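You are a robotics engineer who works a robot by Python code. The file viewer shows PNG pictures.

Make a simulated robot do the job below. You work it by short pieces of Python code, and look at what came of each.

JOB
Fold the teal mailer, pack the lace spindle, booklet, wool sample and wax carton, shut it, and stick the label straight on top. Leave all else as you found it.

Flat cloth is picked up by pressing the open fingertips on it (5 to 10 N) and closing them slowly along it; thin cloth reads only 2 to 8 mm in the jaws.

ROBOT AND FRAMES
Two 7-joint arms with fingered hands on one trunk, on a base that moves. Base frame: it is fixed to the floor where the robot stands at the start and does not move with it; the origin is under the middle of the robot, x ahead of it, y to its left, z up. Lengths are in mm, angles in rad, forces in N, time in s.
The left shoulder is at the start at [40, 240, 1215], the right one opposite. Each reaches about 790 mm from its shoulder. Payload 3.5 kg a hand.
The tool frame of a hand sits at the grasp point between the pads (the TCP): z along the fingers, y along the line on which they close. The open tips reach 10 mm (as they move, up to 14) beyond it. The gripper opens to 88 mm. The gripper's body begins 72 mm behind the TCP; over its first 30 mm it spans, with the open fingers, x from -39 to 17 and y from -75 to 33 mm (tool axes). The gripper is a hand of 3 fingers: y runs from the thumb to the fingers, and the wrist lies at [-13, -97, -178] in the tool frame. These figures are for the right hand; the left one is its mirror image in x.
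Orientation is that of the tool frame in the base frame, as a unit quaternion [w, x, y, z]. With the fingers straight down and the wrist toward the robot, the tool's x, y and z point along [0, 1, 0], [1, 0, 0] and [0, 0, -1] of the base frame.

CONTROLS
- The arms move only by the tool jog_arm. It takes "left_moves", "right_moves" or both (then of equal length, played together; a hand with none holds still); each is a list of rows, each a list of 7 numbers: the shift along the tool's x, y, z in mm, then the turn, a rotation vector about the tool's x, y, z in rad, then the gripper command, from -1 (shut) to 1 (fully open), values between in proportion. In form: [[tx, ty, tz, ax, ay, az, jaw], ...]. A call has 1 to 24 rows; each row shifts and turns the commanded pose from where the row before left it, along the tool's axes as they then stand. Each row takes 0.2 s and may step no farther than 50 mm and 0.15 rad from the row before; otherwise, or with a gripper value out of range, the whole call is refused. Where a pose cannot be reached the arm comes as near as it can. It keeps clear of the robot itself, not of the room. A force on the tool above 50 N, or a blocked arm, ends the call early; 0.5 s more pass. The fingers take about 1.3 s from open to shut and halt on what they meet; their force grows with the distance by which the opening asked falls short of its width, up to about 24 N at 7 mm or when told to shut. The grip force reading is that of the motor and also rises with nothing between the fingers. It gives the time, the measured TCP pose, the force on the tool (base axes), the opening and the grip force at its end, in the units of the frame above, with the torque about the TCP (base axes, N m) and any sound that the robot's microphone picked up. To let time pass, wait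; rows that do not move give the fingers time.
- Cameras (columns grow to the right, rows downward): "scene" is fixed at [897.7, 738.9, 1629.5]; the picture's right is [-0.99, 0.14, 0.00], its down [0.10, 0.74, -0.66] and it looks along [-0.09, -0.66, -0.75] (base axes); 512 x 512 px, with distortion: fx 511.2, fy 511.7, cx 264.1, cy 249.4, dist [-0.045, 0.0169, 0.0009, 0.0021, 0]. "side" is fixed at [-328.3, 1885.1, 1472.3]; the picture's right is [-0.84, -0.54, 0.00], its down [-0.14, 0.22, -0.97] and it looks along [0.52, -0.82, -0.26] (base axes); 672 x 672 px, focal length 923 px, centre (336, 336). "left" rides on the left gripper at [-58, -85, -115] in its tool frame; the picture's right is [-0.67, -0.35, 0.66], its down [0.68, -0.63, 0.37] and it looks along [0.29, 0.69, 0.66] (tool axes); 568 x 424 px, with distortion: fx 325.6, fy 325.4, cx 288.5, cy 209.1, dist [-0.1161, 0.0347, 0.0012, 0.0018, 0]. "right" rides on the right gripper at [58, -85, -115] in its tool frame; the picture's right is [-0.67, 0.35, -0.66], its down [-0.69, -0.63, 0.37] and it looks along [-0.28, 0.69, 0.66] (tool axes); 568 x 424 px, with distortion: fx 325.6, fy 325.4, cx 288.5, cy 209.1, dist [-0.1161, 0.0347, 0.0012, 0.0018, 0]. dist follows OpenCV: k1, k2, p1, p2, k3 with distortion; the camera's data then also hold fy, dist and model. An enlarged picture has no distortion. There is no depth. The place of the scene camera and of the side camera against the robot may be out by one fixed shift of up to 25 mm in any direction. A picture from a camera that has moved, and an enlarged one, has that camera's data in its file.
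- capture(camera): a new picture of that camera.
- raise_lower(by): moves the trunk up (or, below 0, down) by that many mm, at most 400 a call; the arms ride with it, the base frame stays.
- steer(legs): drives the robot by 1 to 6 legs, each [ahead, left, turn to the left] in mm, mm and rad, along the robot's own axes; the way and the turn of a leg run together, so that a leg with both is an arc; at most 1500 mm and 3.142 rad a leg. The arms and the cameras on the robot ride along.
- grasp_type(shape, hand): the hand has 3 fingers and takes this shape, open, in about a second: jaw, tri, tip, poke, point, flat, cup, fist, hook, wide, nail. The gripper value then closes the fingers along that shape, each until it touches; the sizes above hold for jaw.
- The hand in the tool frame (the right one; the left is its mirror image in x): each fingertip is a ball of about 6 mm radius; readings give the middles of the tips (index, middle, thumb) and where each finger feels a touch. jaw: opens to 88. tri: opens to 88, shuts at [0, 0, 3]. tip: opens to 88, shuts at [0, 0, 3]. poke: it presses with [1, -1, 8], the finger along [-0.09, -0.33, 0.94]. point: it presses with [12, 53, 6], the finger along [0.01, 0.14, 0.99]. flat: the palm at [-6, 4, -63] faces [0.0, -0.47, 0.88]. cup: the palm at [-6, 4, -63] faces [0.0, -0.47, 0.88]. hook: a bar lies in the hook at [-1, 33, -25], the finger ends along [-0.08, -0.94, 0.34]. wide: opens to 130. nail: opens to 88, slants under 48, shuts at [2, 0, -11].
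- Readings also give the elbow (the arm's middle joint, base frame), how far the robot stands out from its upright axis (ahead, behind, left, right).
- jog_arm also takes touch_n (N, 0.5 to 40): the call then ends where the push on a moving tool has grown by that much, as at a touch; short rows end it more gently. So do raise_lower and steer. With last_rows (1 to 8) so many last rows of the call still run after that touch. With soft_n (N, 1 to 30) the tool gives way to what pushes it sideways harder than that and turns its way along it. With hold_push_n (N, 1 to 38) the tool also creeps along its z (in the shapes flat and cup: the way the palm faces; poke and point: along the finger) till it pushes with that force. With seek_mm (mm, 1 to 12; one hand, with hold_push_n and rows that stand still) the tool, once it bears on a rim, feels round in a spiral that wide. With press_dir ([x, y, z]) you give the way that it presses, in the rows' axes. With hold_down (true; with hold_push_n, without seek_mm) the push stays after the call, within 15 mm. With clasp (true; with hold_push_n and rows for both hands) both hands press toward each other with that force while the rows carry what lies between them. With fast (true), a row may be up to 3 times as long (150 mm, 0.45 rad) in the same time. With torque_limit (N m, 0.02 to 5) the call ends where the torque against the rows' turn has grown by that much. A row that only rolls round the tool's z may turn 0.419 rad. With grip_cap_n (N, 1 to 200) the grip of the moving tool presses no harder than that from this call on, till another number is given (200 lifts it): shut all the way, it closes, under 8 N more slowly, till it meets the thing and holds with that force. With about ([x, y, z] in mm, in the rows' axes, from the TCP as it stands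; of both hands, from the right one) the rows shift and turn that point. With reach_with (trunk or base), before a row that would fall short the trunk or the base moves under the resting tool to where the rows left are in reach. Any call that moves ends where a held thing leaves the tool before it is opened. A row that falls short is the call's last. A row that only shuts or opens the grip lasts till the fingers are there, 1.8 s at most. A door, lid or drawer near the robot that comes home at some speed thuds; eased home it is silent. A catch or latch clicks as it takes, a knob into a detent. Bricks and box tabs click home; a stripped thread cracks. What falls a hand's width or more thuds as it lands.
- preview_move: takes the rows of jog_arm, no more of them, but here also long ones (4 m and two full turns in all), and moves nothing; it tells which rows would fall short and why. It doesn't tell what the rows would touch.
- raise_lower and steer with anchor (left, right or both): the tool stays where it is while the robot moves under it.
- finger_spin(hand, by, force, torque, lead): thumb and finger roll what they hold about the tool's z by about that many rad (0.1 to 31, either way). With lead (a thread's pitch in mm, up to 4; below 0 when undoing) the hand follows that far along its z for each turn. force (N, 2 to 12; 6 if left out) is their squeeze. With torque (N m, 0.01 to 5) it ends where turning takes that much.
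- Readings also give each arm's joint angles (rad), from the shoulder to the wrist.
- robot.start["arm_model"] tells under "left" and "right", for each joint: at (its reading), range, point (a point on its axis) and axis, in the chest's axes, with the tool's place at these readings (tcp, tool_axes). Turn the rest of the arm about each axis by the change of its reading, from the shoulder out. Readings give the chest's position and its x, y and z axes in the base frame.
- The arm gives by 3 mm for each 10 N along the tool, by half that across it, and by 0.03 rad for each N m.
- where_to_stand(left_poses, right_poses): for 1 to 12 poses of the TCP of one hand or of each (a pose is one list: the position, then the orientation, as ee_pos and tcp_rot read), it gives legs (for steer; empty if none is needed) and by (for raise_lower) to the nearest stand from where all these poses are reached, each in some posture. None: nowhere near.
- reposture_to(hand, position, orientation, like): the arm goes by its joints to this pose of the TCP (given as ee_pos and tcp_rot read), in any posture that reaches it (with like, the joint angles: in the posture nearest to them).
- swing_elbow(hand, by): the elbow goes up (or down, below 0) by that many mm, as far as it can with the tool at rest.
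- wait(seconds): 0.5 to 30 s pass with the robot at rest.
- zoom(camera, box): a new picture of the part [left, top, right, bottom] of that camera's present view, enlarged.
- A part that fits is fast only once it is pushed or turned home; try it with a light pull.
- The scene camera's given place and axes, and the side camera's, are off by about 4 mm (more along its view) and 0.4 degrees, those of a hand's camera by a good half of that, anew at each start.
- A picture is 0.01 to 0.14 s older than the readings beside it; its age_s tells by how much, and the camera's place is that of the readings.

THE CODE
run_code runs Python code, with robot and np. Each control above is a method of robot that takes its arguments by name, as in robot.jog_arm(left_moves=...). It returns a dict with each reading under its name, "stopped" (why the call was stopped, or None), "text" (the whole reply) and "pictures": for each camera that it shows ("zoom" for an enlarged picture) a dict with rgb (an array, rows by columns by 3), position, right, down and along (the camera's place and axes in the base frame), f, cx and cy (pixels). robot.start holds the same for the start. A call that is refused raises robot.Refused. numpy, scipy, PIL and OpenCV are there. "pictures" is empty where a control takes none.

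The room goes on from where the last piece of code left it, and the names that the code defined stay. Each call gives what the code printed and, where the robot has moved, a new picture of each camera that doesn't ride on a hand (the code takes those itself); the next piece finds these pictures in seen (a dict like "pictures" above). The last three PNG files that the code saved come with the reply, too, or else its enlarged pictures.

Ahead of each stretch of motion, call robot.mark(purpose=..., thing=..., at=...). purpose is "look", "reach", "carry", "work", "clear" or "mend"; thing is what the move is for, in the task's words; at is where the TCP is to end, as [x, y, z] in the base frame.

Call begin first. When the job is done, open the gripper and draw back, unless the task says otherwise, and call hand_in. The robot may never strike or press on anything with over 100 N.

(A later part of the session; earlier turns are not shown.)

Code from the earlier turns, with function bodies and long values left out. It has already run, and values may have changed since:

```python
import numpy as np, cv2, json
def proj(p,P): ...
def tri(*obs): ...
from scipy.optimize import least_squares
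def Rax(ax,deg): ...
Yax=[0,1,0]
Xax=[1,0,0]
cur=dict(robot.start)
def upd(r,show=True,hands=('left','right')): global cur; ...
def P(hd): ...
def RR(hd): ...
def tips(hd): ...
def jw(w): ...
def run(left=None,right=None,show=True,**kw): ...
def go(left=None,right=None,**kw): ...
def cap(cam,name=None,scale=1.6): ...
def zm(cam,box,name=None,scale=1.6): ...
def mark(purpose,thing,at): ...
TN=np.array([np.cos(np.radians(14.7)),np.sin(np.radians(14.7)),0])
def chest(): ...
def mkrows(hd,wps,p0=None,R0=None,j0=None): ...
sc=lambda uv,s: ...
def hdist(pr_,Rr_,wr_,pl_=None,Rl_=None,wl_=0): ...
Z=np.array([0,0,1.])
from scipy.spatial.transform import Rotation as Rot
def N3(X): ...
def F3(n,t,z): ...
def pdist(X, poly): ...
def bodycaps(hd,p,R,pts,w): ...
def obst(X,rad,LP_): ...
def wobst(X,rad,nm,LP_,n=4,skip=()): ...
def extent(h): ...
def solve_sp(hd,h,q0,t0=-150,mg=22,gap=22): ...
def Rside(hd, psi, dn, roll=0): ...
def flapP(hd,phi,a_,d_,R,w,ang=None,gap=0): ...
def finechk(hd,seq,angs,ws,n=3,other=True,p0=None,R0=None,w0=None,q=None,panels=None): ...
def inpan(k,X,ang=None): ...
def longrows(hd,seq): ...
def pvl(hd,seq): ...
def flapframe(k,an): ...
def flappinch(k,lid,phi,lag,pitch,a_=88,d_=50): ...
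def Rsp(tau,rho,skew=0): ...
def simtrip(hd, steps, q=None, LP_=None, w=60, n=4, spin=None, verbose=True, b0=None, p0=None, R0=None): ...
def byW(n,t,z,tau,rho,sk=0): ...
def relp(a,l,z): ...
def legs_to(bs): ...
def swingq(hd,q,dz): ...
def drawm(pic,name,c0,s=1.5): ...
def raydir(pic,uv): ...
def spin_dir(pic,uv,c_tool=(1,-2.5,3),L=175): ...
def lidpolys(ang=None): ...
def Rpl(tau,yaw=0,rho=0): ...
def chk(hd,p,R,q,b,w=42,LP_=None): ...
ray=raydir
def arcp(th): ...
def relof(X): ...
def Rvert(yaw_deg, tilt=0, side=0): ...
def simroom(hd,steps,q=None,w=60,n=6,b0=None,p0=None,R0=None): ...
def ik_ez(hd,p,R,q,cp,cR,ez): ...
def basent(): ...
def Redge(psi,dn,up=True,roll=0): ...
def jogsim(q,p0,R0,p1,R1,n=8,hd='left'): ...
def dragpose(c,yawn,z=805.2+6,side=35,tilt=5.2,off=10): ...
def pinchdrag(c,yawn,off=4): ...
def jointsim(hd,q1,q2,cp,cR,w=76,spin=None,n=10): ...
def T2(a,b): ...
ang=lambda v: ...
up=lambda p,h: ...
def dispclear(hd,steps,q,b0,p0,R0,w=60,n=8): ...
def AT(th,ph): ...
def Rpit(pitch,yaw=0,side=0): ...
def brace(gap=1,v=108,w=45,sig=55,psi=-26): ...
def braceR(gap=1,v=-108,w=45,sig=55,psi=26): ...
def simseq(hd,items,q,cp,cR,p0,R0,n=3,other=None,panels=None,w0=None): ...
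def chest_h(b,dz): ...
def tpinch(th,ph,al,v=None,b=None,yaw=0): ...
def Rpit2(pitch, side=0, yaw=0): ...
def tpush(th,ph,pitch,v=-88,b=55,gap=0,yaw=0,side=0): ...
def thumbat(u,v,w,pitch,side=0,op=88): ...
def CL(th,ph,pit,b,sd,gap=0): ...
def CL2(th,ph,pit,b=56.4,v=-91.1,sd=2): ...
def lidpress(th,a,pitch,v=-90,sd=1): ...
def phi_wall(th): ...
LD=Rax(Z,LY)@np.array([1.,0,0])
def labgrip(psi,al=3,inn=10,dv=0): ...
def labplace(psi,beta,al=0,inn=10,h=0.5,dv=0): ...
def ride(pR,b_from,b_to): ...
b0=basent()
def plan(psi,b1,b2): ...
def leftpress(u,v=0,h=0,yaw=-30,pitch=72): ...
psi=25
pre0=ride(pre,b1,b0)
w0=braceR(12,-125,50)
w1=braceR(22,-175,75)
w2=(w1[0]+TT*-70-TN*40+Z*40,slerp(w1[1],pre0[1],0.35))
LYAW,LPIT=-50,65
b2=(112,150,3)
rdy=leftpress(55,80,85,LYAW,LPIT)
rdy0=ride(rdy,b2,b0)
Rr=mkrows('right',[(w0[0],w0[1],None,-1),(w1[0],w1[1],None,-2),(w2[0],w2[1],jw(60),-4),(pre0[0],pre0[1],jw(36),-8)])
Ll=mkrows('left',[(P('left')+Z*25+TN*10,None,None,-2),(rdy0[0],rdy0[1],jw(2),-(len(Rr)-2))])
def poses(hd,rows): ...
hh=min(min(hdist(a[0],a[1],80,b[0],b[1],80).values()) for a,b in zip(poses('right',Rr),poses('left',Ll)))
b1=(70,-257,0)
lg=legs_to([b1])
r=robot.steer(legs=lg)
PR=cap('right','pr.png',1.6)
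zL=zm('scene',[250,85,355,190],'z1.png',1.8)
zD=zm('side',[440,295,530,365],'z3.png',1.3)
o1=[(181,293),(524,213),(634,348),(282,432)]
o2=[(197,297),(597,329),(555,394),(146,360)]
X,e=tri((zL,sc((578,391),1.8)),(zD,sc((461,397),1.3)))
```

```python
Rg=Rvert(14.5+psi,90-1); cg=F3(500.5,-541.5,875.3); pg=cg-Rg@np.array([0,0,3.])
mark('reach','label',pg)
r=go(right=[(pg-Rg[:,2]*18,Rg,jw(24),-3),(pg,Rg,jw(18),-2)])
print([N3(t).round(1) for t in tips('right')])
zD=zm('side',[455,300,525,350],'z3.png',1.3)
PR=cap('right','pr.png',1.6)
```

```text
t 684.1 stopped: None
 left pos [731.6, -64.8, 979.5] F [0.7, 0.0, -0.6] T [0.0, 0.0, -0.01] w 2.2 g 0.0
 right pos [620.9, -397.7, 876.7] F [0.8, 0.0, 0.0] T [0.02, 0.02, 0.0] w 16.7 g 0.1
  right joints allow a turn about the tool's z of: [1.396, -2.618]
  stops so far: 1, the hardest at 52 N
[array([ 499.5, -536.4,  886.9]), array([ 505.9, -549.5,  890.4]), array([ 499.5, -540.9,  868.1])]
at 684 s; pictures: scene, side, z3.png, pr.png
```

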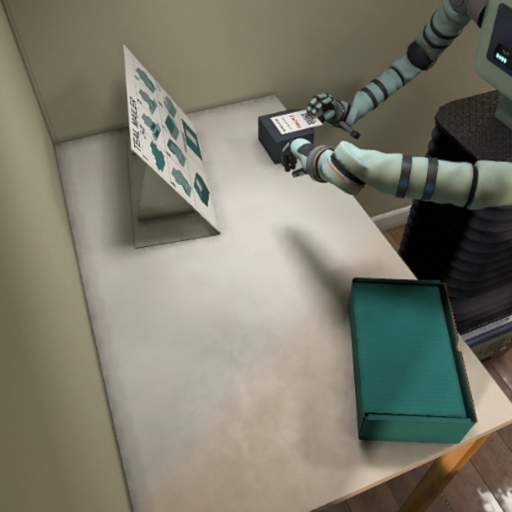

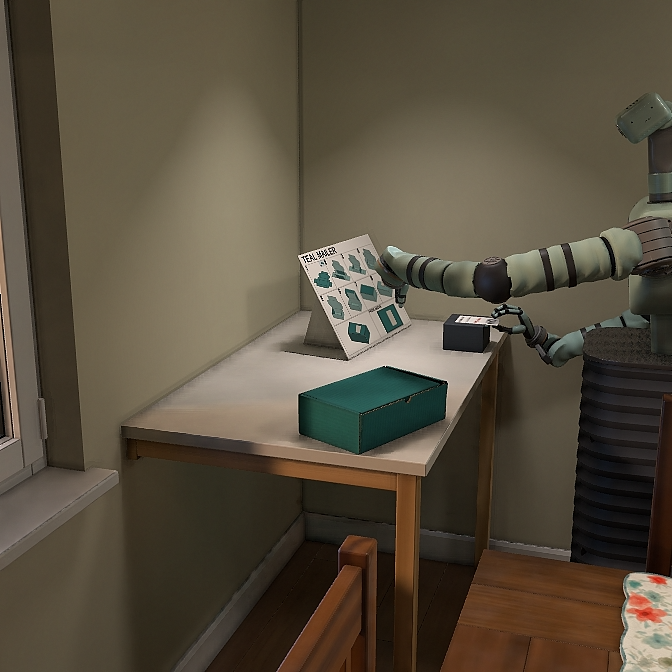

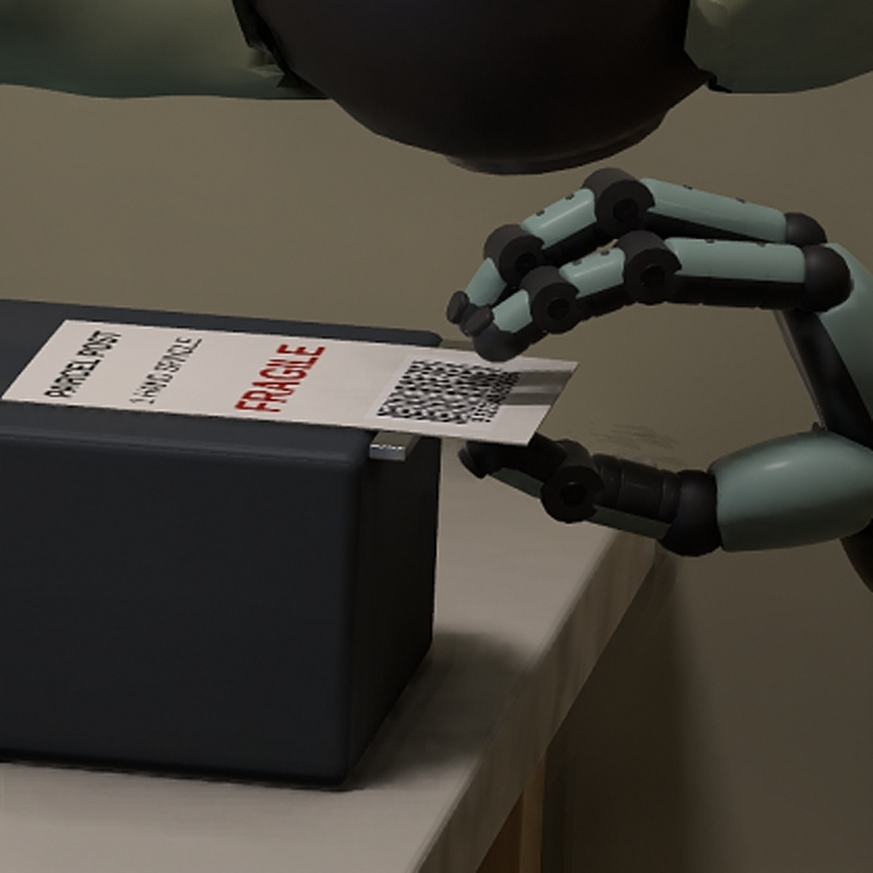

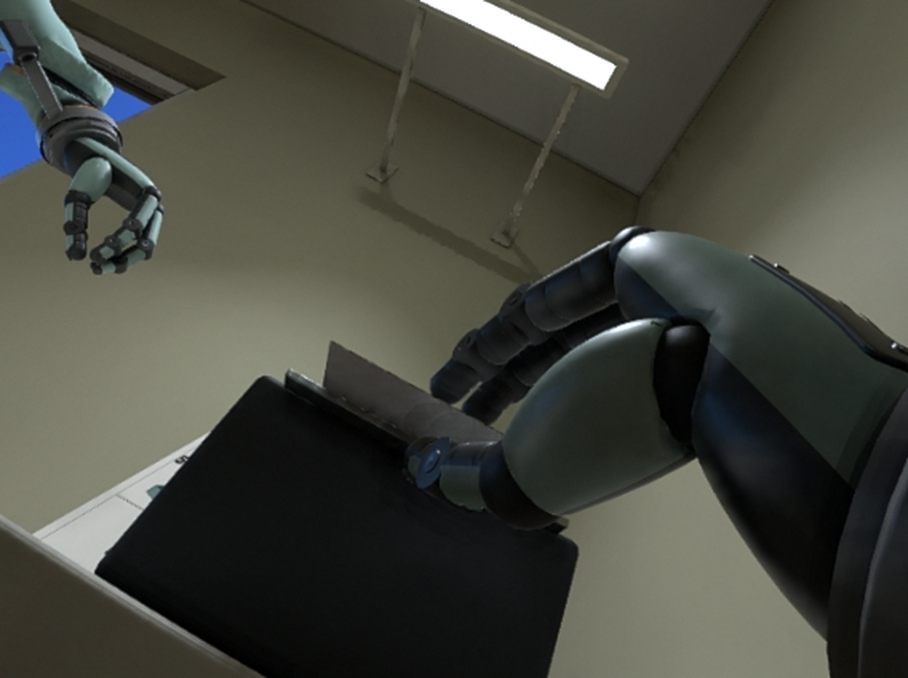

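```python
mark('reach','label',pg)
r=go(right=[(P('right')-Z*1.2,None,jw(8),-1),(None,None,-1,-1),(None,None,-1,-2)],grip_cap_n=15)
print([N3(t).round(1) for t in tips('right')])
zD=zm('side',[455,300,525,350],'z3.png',1.3)
zL=zm('scene',[250,85,355,190],'z1.png',1.8)
```

```text
t 685.8 stopped: None
 left pos [732.0, -65.1, 978.8] F [0.8, -0.1, -0.3] T [-0.02, 0.03, 0.0] w 2.2 g 0.1
 right pos [620.3, -397.8, 874.5] F [1.2, 1.2, 1.2] T [-0.01, -0.06, -0.03] w 0.7 g 14.8
  left_mean force: [0.34, 0.17, 0.03]
  right_mean force: [0.12, 0.62, 1.19]
  right_touch: [[4.1, 0.8, 2.6], [-9.2, 0.7, 2.3], [0.4, -0.4, 1.7]]
  right joints allow a turn about the tool's z of: [1.396, -2.618]
  stops so far: 1, the hardest at 52 N
[array([ 498.9, -538.2,  878.7]), array([ 506.2, -549. ,  878.5]), array([ 500.2, -541.9,  870.3])]
at 686 s; pictures: scene, side, z3.png, z1.png
```

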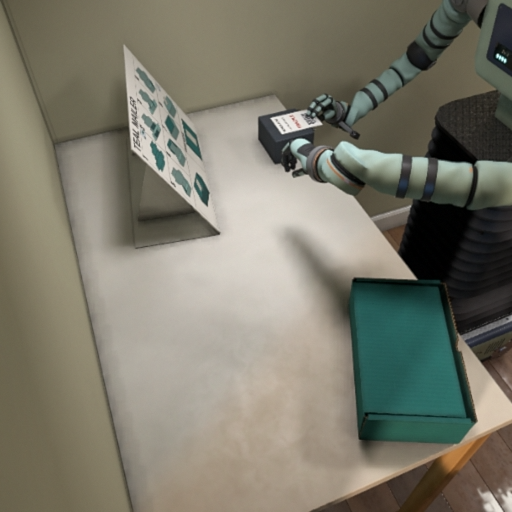

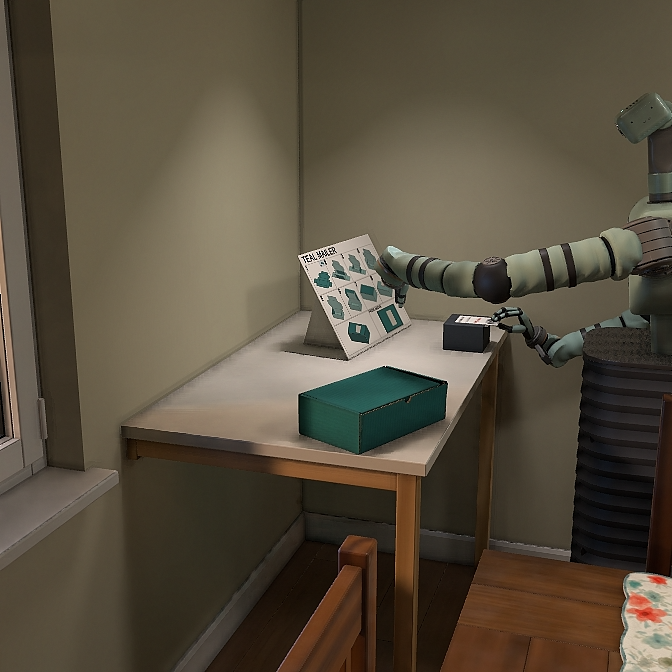

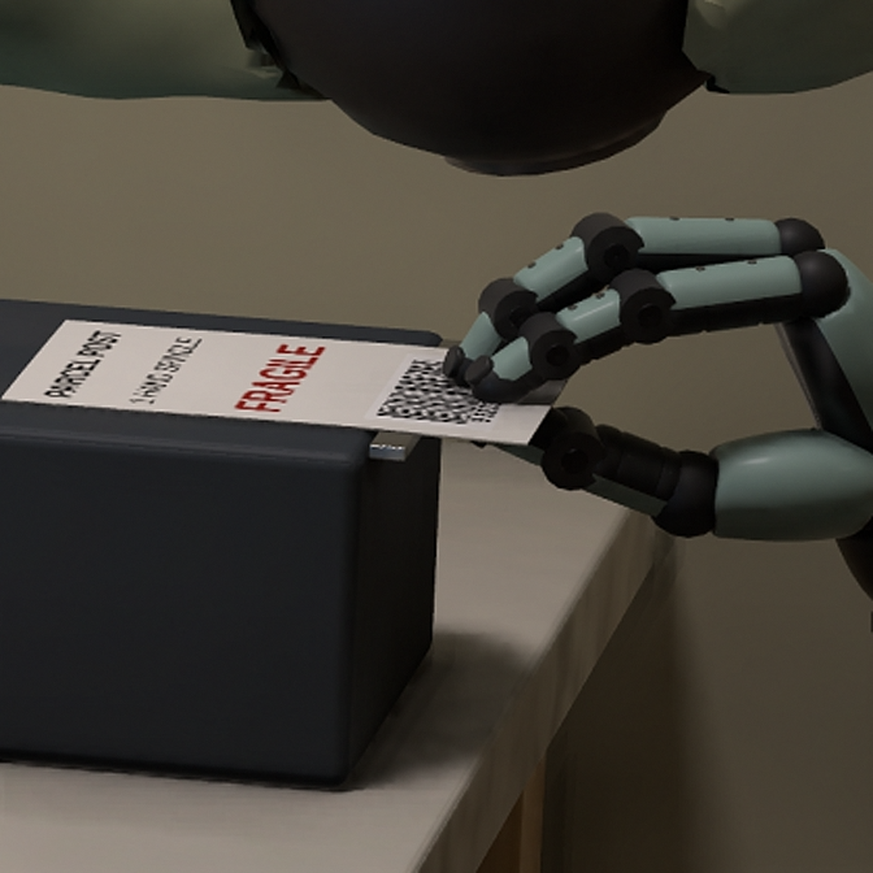

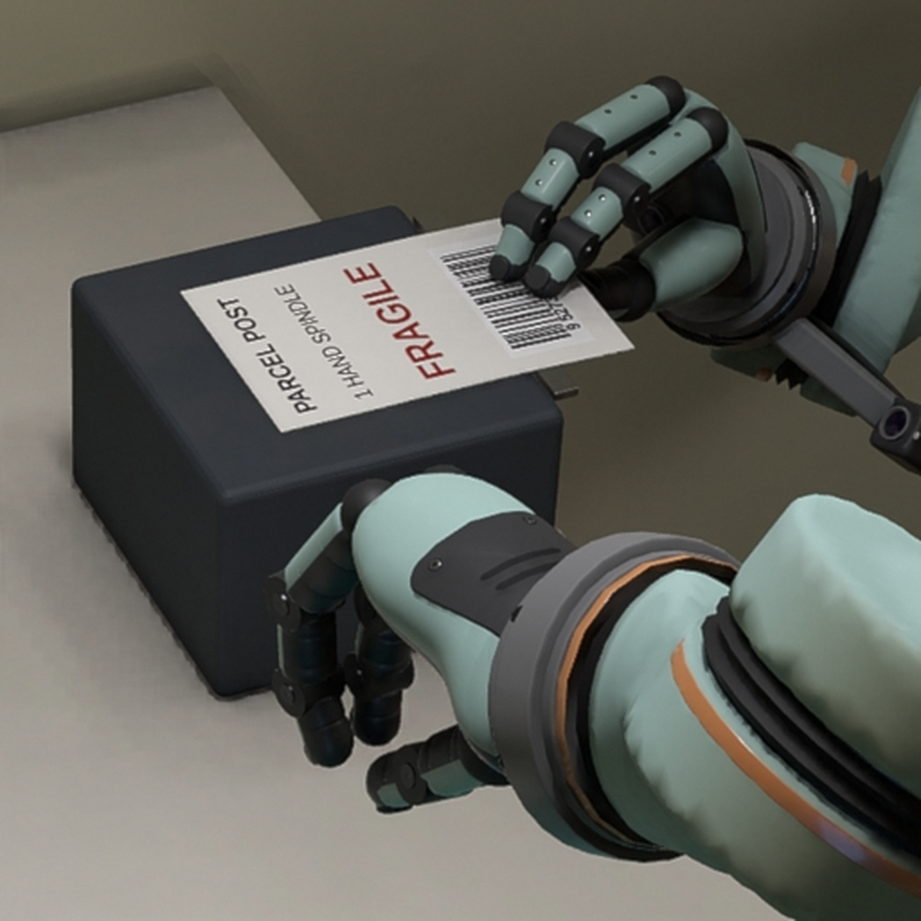

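```python
Rg_act=RR('right').copy(); pg_act=P('right').copy()
p=pg_act-LD*20+Z*7
mark('carry','label',p)
r=go(right=[(p,None,None,-5)],touch_n=8)
print(r['text'][:300])
zD=zm('side',[455,295,535,352],'z3.png',1.3)
zL=zm('scene',[250,85,355,190],'z1.png',1.8)
```

```text
t 686.9 stopped: stopped in row 3 (right hand): the force on the tool changed by as much as was asked; the commanded pose now lies on the row's line, as far along as the tool got
 left pos [730.6, -65.7, 980.7] F [0.4, 0.8, 1.3] T [0.03, 0.05, 0.0] w 2.2 g 0.0
 right pos [618.2, -398.7, 875.4] F [-3.5, -0.4, 1.4] T [-0.03, 0.0, 0.04] w 0.1 g 15.1
  right_touch: [[4.0, 1.1, 1.6], [-8.9, -0.3, 3.8], [-0.1, -0.6, 2.6]]
  right joints allow a turn about the tool's z of: [1.396, -2.618]
  stops so far: 1, the hardest at 52 N
  stopped in row 3 (right hand): the force on the tool changed by as much as was asked; the commanded pose now lies on the row's line, as far along as the tool got
t: 686.9
left_ee_pos: [730.6, -65.7, 980.7]
left_tcp_rot: [0.211, 0.95, 0.227, 0.05]
left_contact_force: [0.4, 0.8, 1.3]
left_torque: [0.03, 0.05, 0.0]
left_grip_width: 2.2
left_finger_force: 0.0
left_shape: jaw
left_fingertips: [[-4.8, 7.2, 3.7], [9.3, 7.1, 2.6], [-0.3, -8.0, 2.6]]
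left_joint angle
at 687 s; pictures: scene, side, z3.png, z1.png
```

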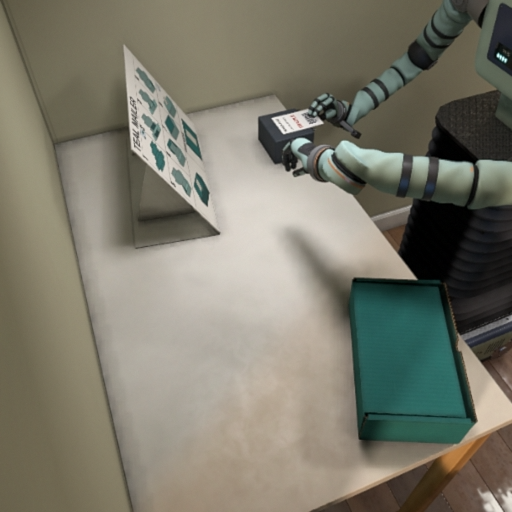

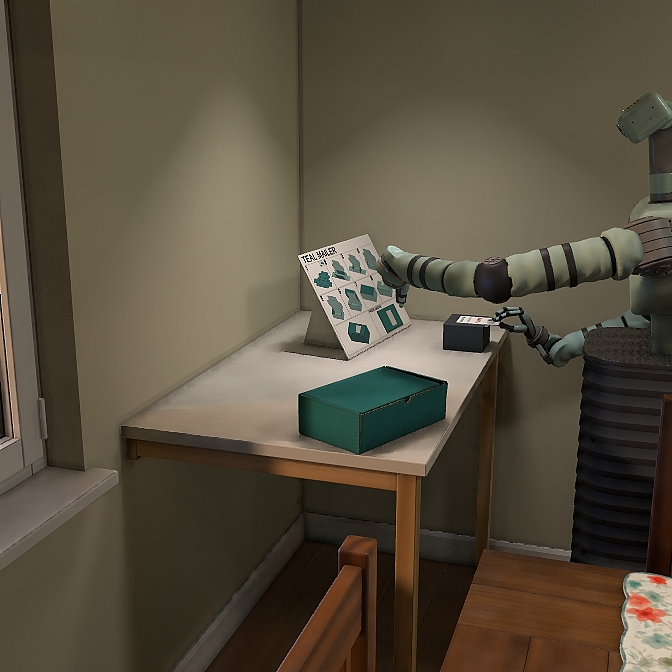

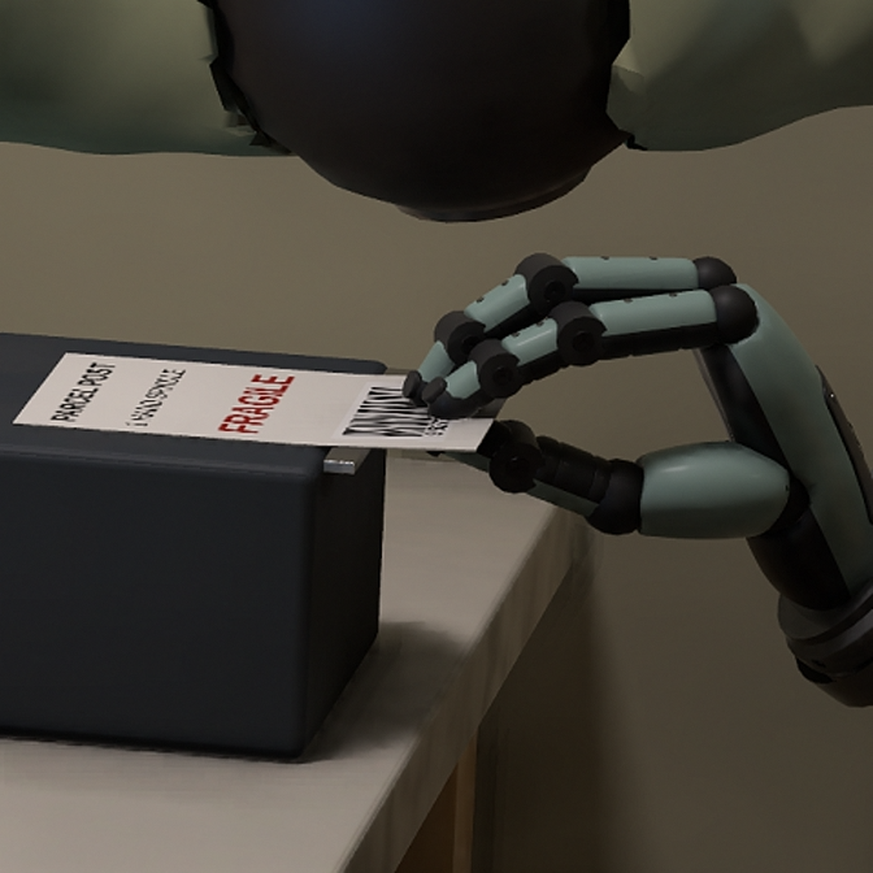

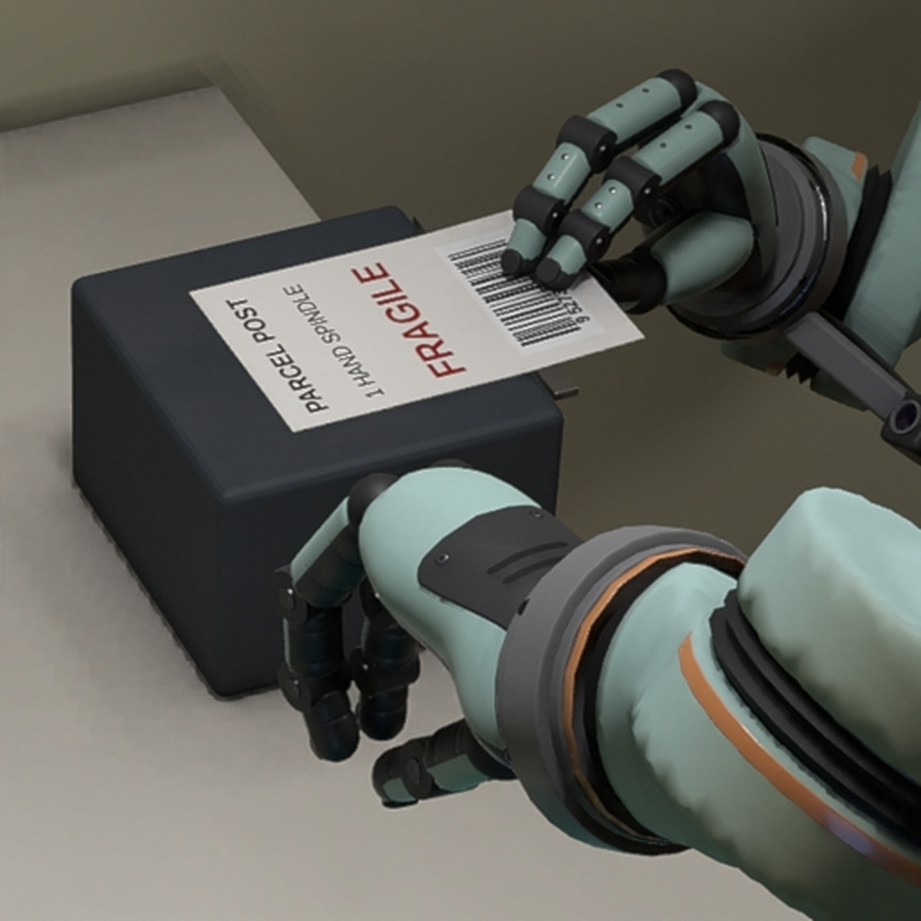

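```python
LV=Rax(Z,14.5)@np.array([0,1.,0])
R1=Rax(LV,12)@Rg_act; p1=P('right')+Z*22+LD*2.5
mark('carry','label',p1)
r=go(right=[(p1,R1,None,-5)],touch_n=8)
zD=zm('side',[450,285,535,352],'z3.png',1.3)
zL=zm('scene',[250,80,355,185],'z1.png',1.8)
```

```text
t 688.3 stopped: None
 left pos [730.8, -65.4, 980.9] F [-0.8, -0.8, -0.4] T [0.01, -0.01, 0.0] w 2.2 g 0.1
 right pos [619.8, -399.0, 897.8] F [-0.1, -0.5, 0.3] T [0.03, 0.01, -0.02] w 0.1 g 15.1
  right_touch: [[3.5, 0.9, 1.8], [-8.2, 0.6, 2.0], [-0.6, 0.3, 2.7]]
  right joints allow a turn about the tool's z of: [1.047, -2.618]
  stops so far: 1, the hardest at 52 N
at 688 s; pictures: scene, side, z3.png, z1.png
```

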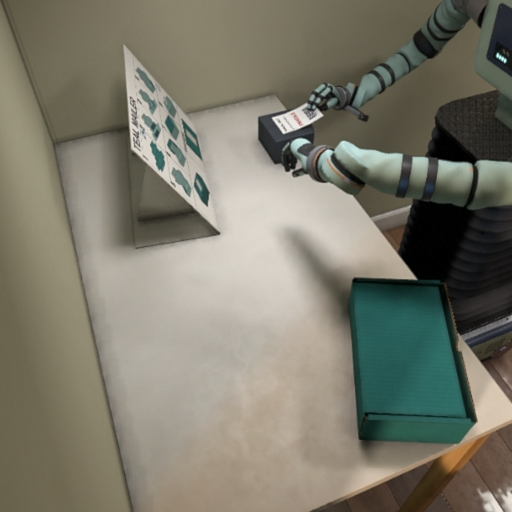

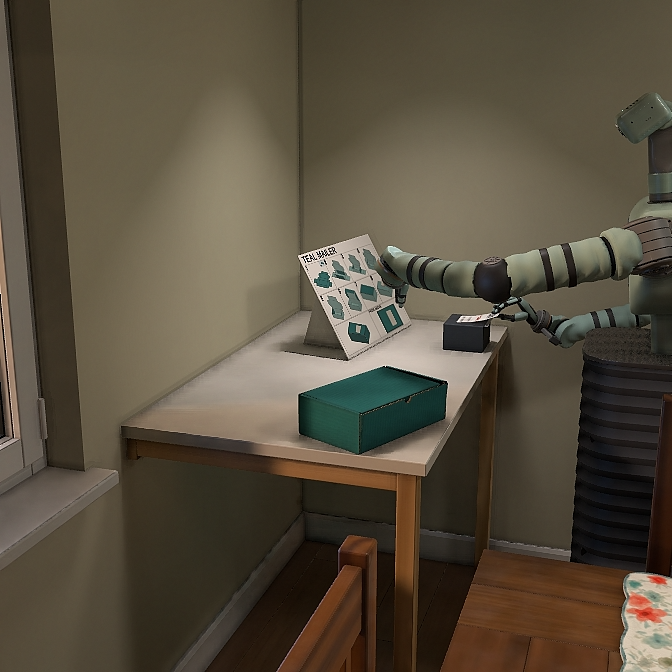

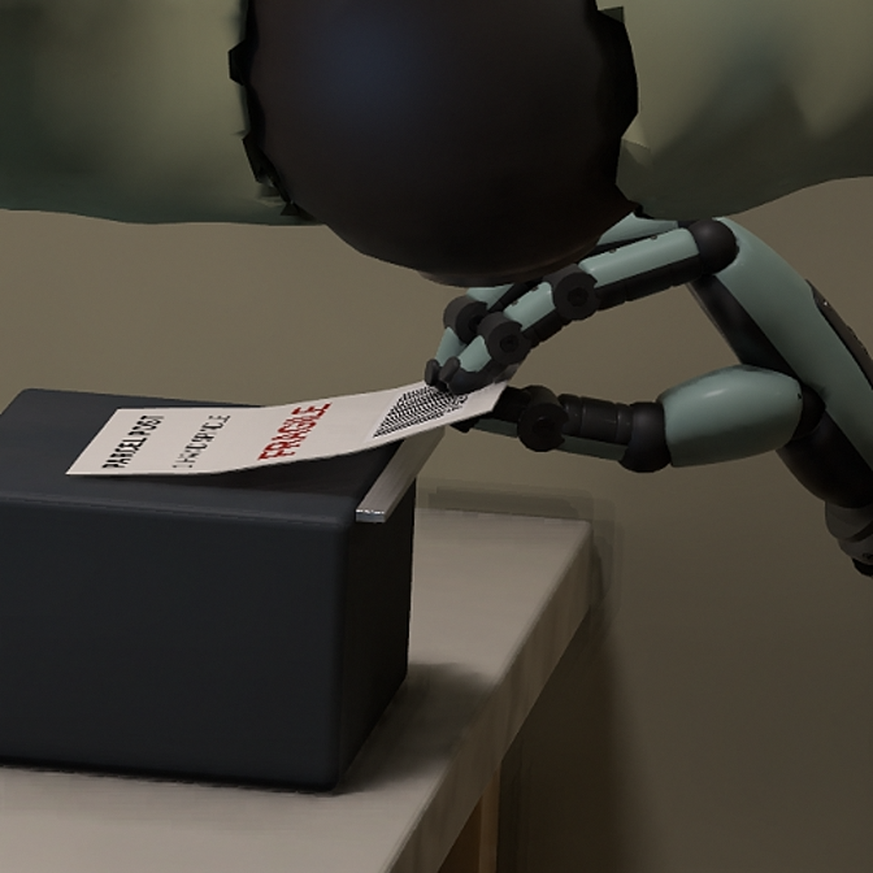

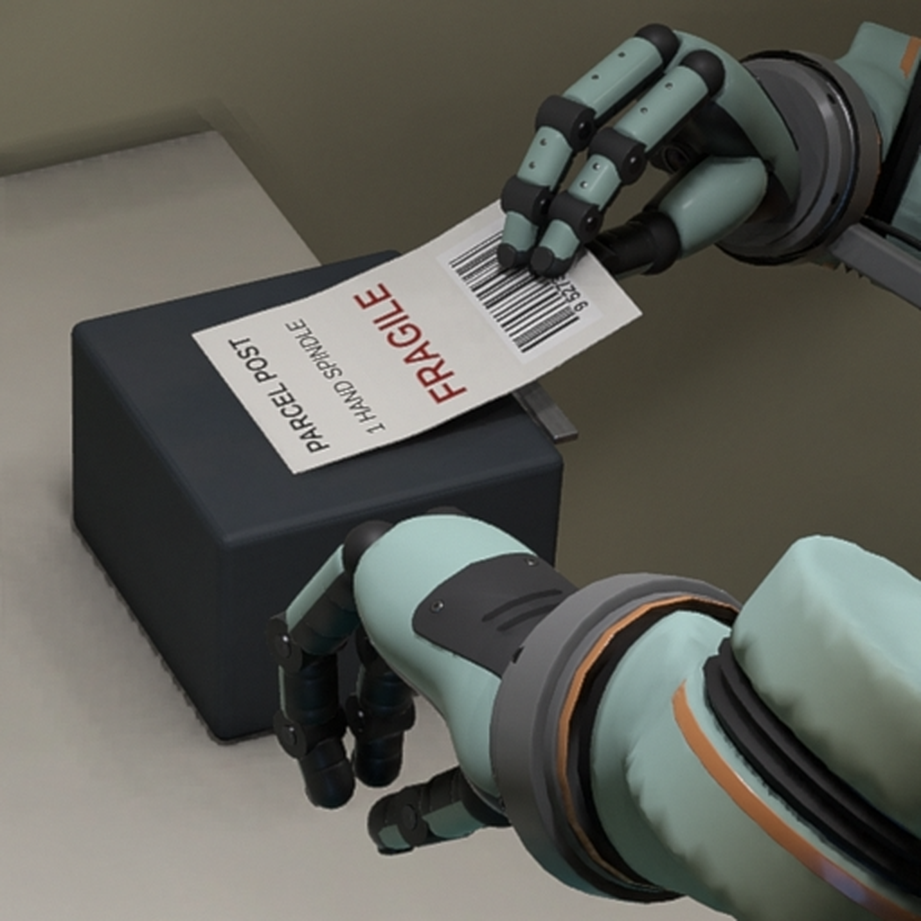

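```python
R2=Rax(LV,17)@Rg_act; p1=P('right')+Z*24+LD*6; p2=p1+Z*45
mark('carry','label',p2)
r=go(right=[(p1,R2,None,-3),(p2,R2,None,-3)],touch_n=8)
zD=zm('side',[445,265,540,355],'z3.png',1.3)
zL=zm('scene',[250,60,365,175],'z1.png',1.8)
PR=cap('right','pr.png',1.6)
```

```text
t 691.5 stopped: None
 left pos [731.1, -65.4, 980.6] F [0.5, -0.3, -0.5] T [-0.01, 0.02, -0.02] w 2.2 g 0.0
 right pos [626.0, -396.6, 966.0] F [-0.6, 0.8, -0.8] T [0.04, 0.02, 0.04] w 0.1 g 15.5
  right_touch: [[5.8, 1.4, 1.8], [-9.1, 0.0, 3.3], [1.7, -0.2, 2.3]]
  right joints allow a turn about the tool's z of: [0.873, -3.665]
  stops so far: 1, the hardest at 52 N
at 691 s; pictures: scene, side, z3.png, z1.png, pr.png
```

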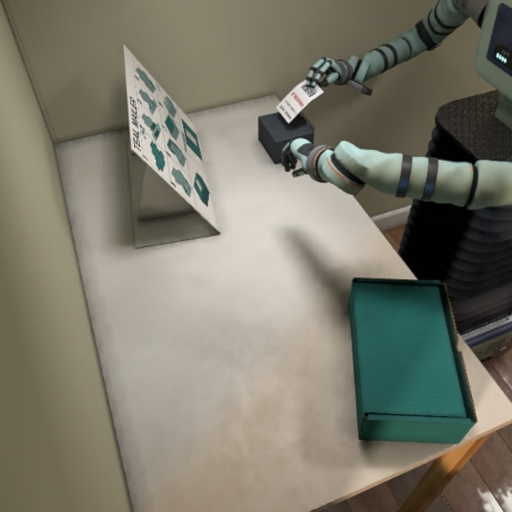

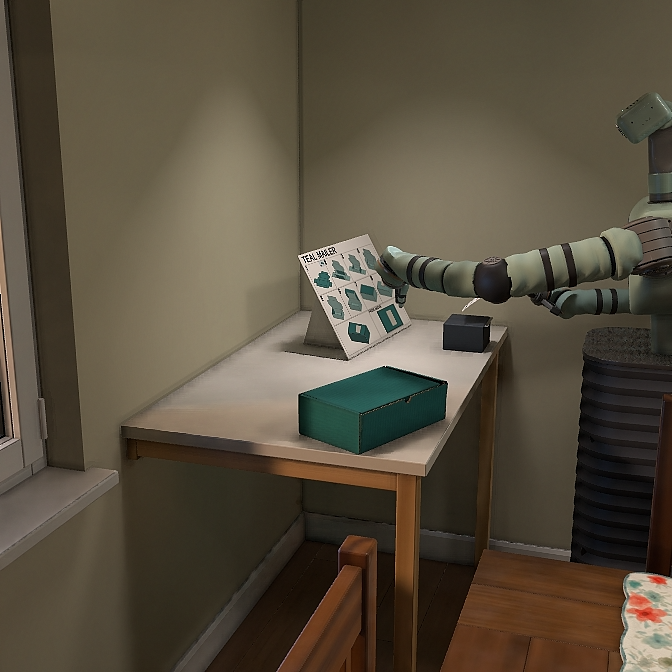

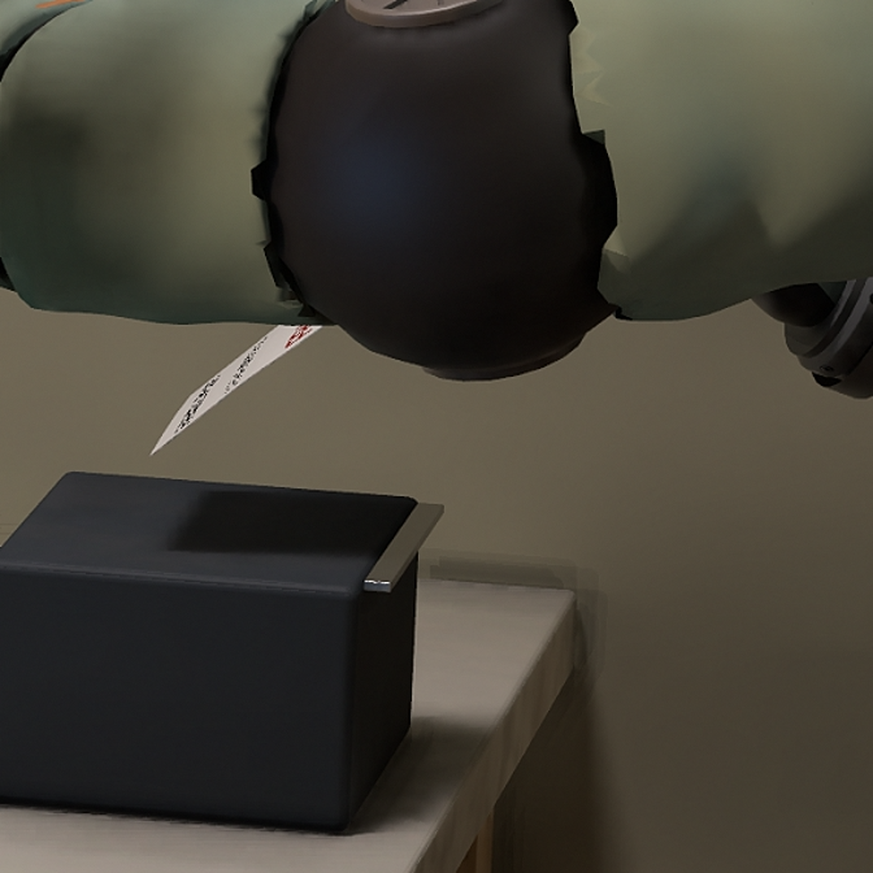

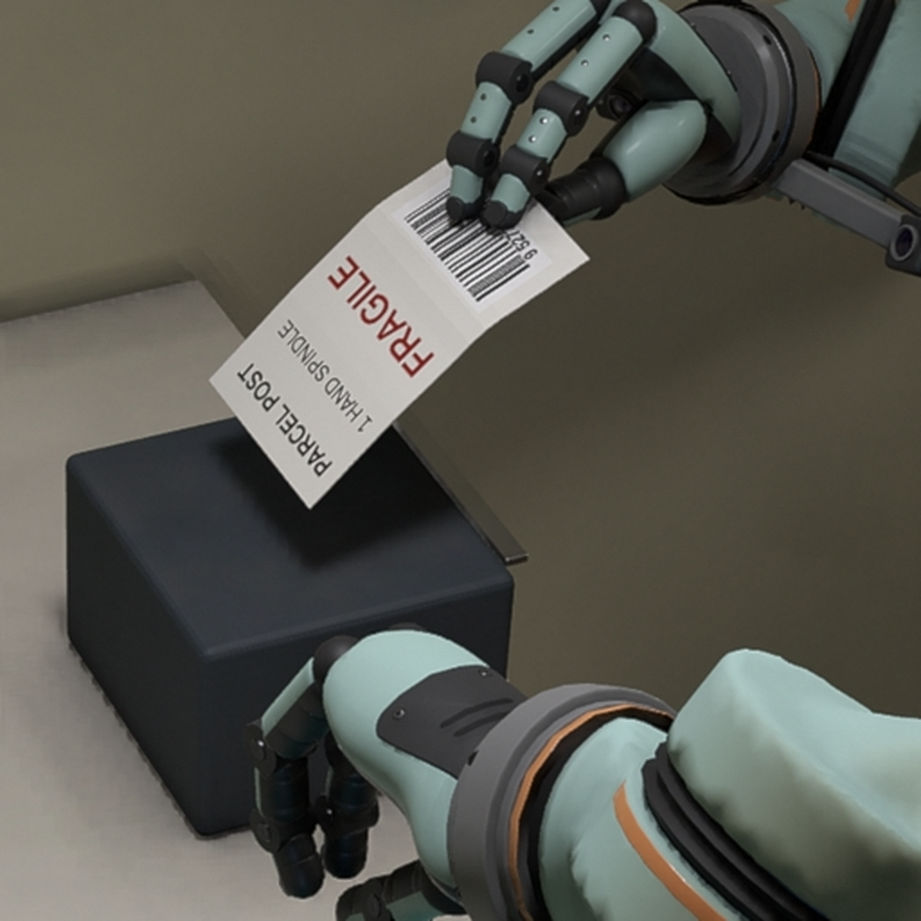

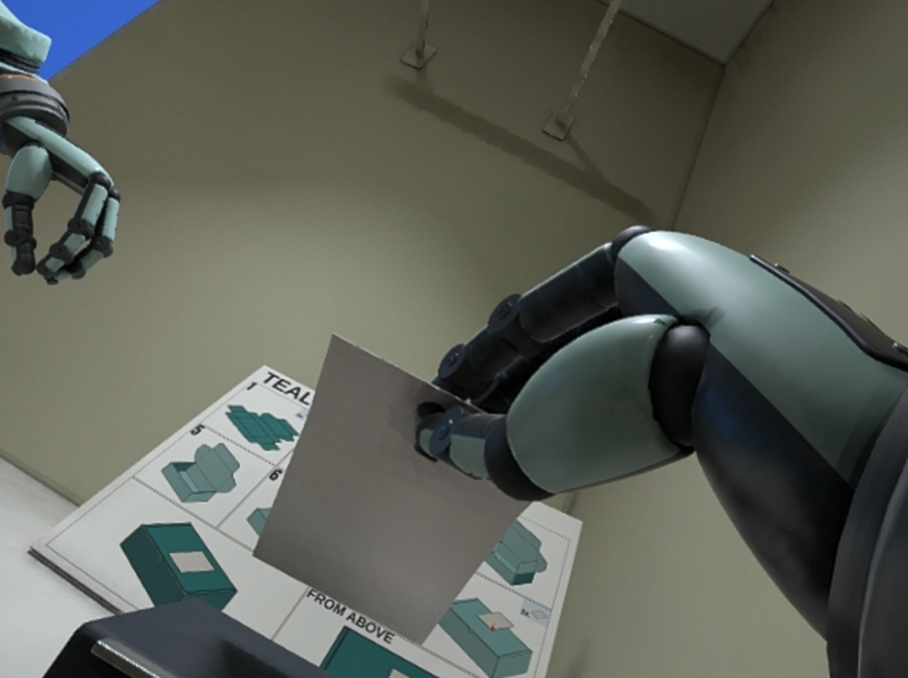

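```python
zc=zm('right',[270,345,360,424],'z2.png',1.5)
zr=zm('right',[140,195,350,415],'z3.png',1.6)
print(zc['rgb'].shape,zr['rgb'].shape)
```

```text
(421, 568, 3) (421, 568, 3)
at 691 s; pictures: z2.png, z3.png
```

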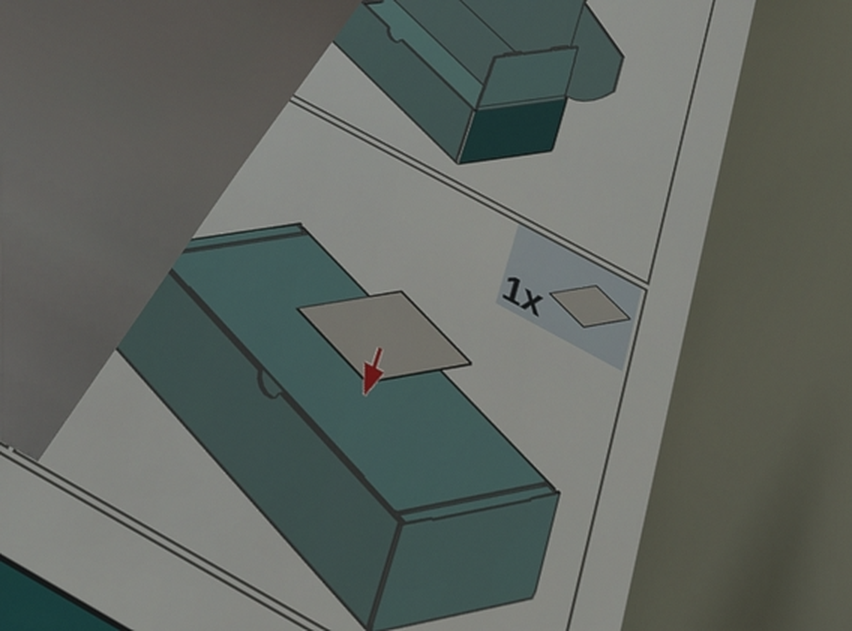

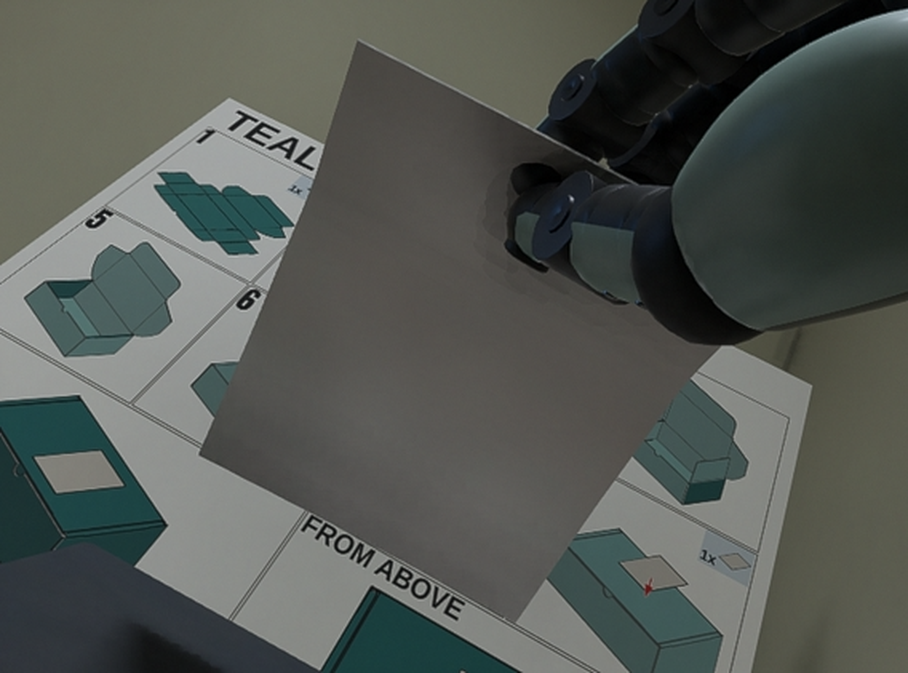

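```python
LL,LW=113.4,76.3
def labpt(x,s,v):
    # x: pos(3) of near-edge middle, yaw,pitch,roll, a1,a2 ; s along the label
    R=Rax(Z,x[3])@Rax(Yax,x[4])@Rax(Xax,x[5]); p=np.array(x[:3],float); seg=LL/3
    for k in range(3):
        d=min(max(s-k*seg,0),seg); p=p+R@np.array([d,0,0.])
        if k<2: R=R@Rax(Yax,x[6+k])
    return p+R@np.array([0,v,0.])
def labfit(obs,x0):
    def f(x):
        r=[]
        for p,uv,s,v in obs:
            X=labpt(x,s,v); o,d=ray(p,uv); r+=list((X-o)-d*((X-o)@d))
        return np.r_[r,(x-x0)*0.01]
    s=least_squares(f,x0,loss='soft_l1',f_scale=1.5)
    print('lab',s.x.round(1),'res',np.linalg.norm(s.fun[:-8].reshape(-1,3),axis=1).round(1)); return s.x
h_=LW/2
obs=[(zL,sc((588,259),1.8),0,h_),(zL,sc((481,336),1.8),LL/3,h_),(zL,sc((372,209),1.8),LL/3,-h_),(zL,sc((311,508),1.8),LL,h_),(zL,sc((209,380),1.8),LL,-h_),(zD,sc((151,455),1.3),LL,h_)]
obs2=[(zr,sc((359,40),1.6),0,h_),(zr,sc((200,454),1.6),LL,h_),(zr,sc((513,622),1.6),LL,-h_)]
x0=np.r_[P('right')-LD*8,14.5,17,0,15,5]
xa=labfit(obs,x0); xb=labfit(obs+obs2,x0)
for x in (xa,xb):
    print('near mid in tool',((x[:3]-P('right'))@RR('right')).round(1),'far mid',N3(labpt(x,LL,0)).round(1),'rel',(labpt(x,LL,0)-P('right')).round(1))
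    e=labpt(x,LL,h_)-labpt(x,LL,-h_); print('far edge yaw',np.degrees(np.arctan2(e[1],e[0]))-90,'roll',np.degrees(np.arcsin(e[2]/LW)))
```

```text
lab [ 620.8 -398.9  971.5   16.1   27.2   -1.3    1.9   22.9] res [1.1 0.8 0.2 0.2 0.2 0. ]
lab [ 621.9 -395.8  974.8   15.5   29.8   -1.7   -1.3   24.8] res [1.4 0.9 0.7 0.4 0.8 1.3 1.4 1.4 0.3]
near mid in tool [ 2.1  3.5 -6.8] far mid [ 589.2 -541.6  906.1] rel [ 81.4  22.3 -59.9]
far edge yaw 16.658467653920184 roll -1.12741572722492
near mid in tool [ 4.3  7.3 -4.9] far mid [ 589.7 -539.7  907.7] rel [ 81.3  24.2 -58.3]
far edge yaw 16.406881641580583 roll -1.4951582178244325
at 691 s; pictures: none, as the robot has not moved
```

```python
xlab=xa.copy(); 
lg=legs_to([b2]); print(lg)
mark('carry','label',ride((P('right'),RR('right')),basent(),b2)[0])
r=robot.steer(legs=lg); upd(r)
print(basent(),N3(P('right')).round(1),N3(np.array(cur['right_elbow'])).round(),N3(P('left')).round())
PLt=cap('left','pl.png',1.6)
z1=zm('scene',[300,185,500,452],'z1.png',1.8)
z2=zm('side',[290,315,470,465],'z2.png',1.5)
```

```text
[[50.37386721314787, 407.64129525285915, 0.05392327760299631]]
t 694.5 stopped: None
 left pos [652.1, 381.9, 979.3] F [0.6, 0.0, -0.2] T [-0.02, -0.01, 0.0] w 2.2 g 0.1
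 right pos [564.0, 45.6, 967.9] F [-0.4, 0.7, 0.0] T [0.02, 0.02, 0.01] w 0.1 g 15.0
  right_touch: [[5.9, 0.9, 2.5], [-9.4, 0.2, 3.3], [1.0, 0.4, 2.5]]
  stops so far: 1, the hardest at 52 N
[112.22 162.13   2.95] [557.1 -99.  967.9] [ 108. -278.  955.] [728. 204. 979.]
at 694 s; pictures: scene, side, pl.png, z1.png, z2.png
```

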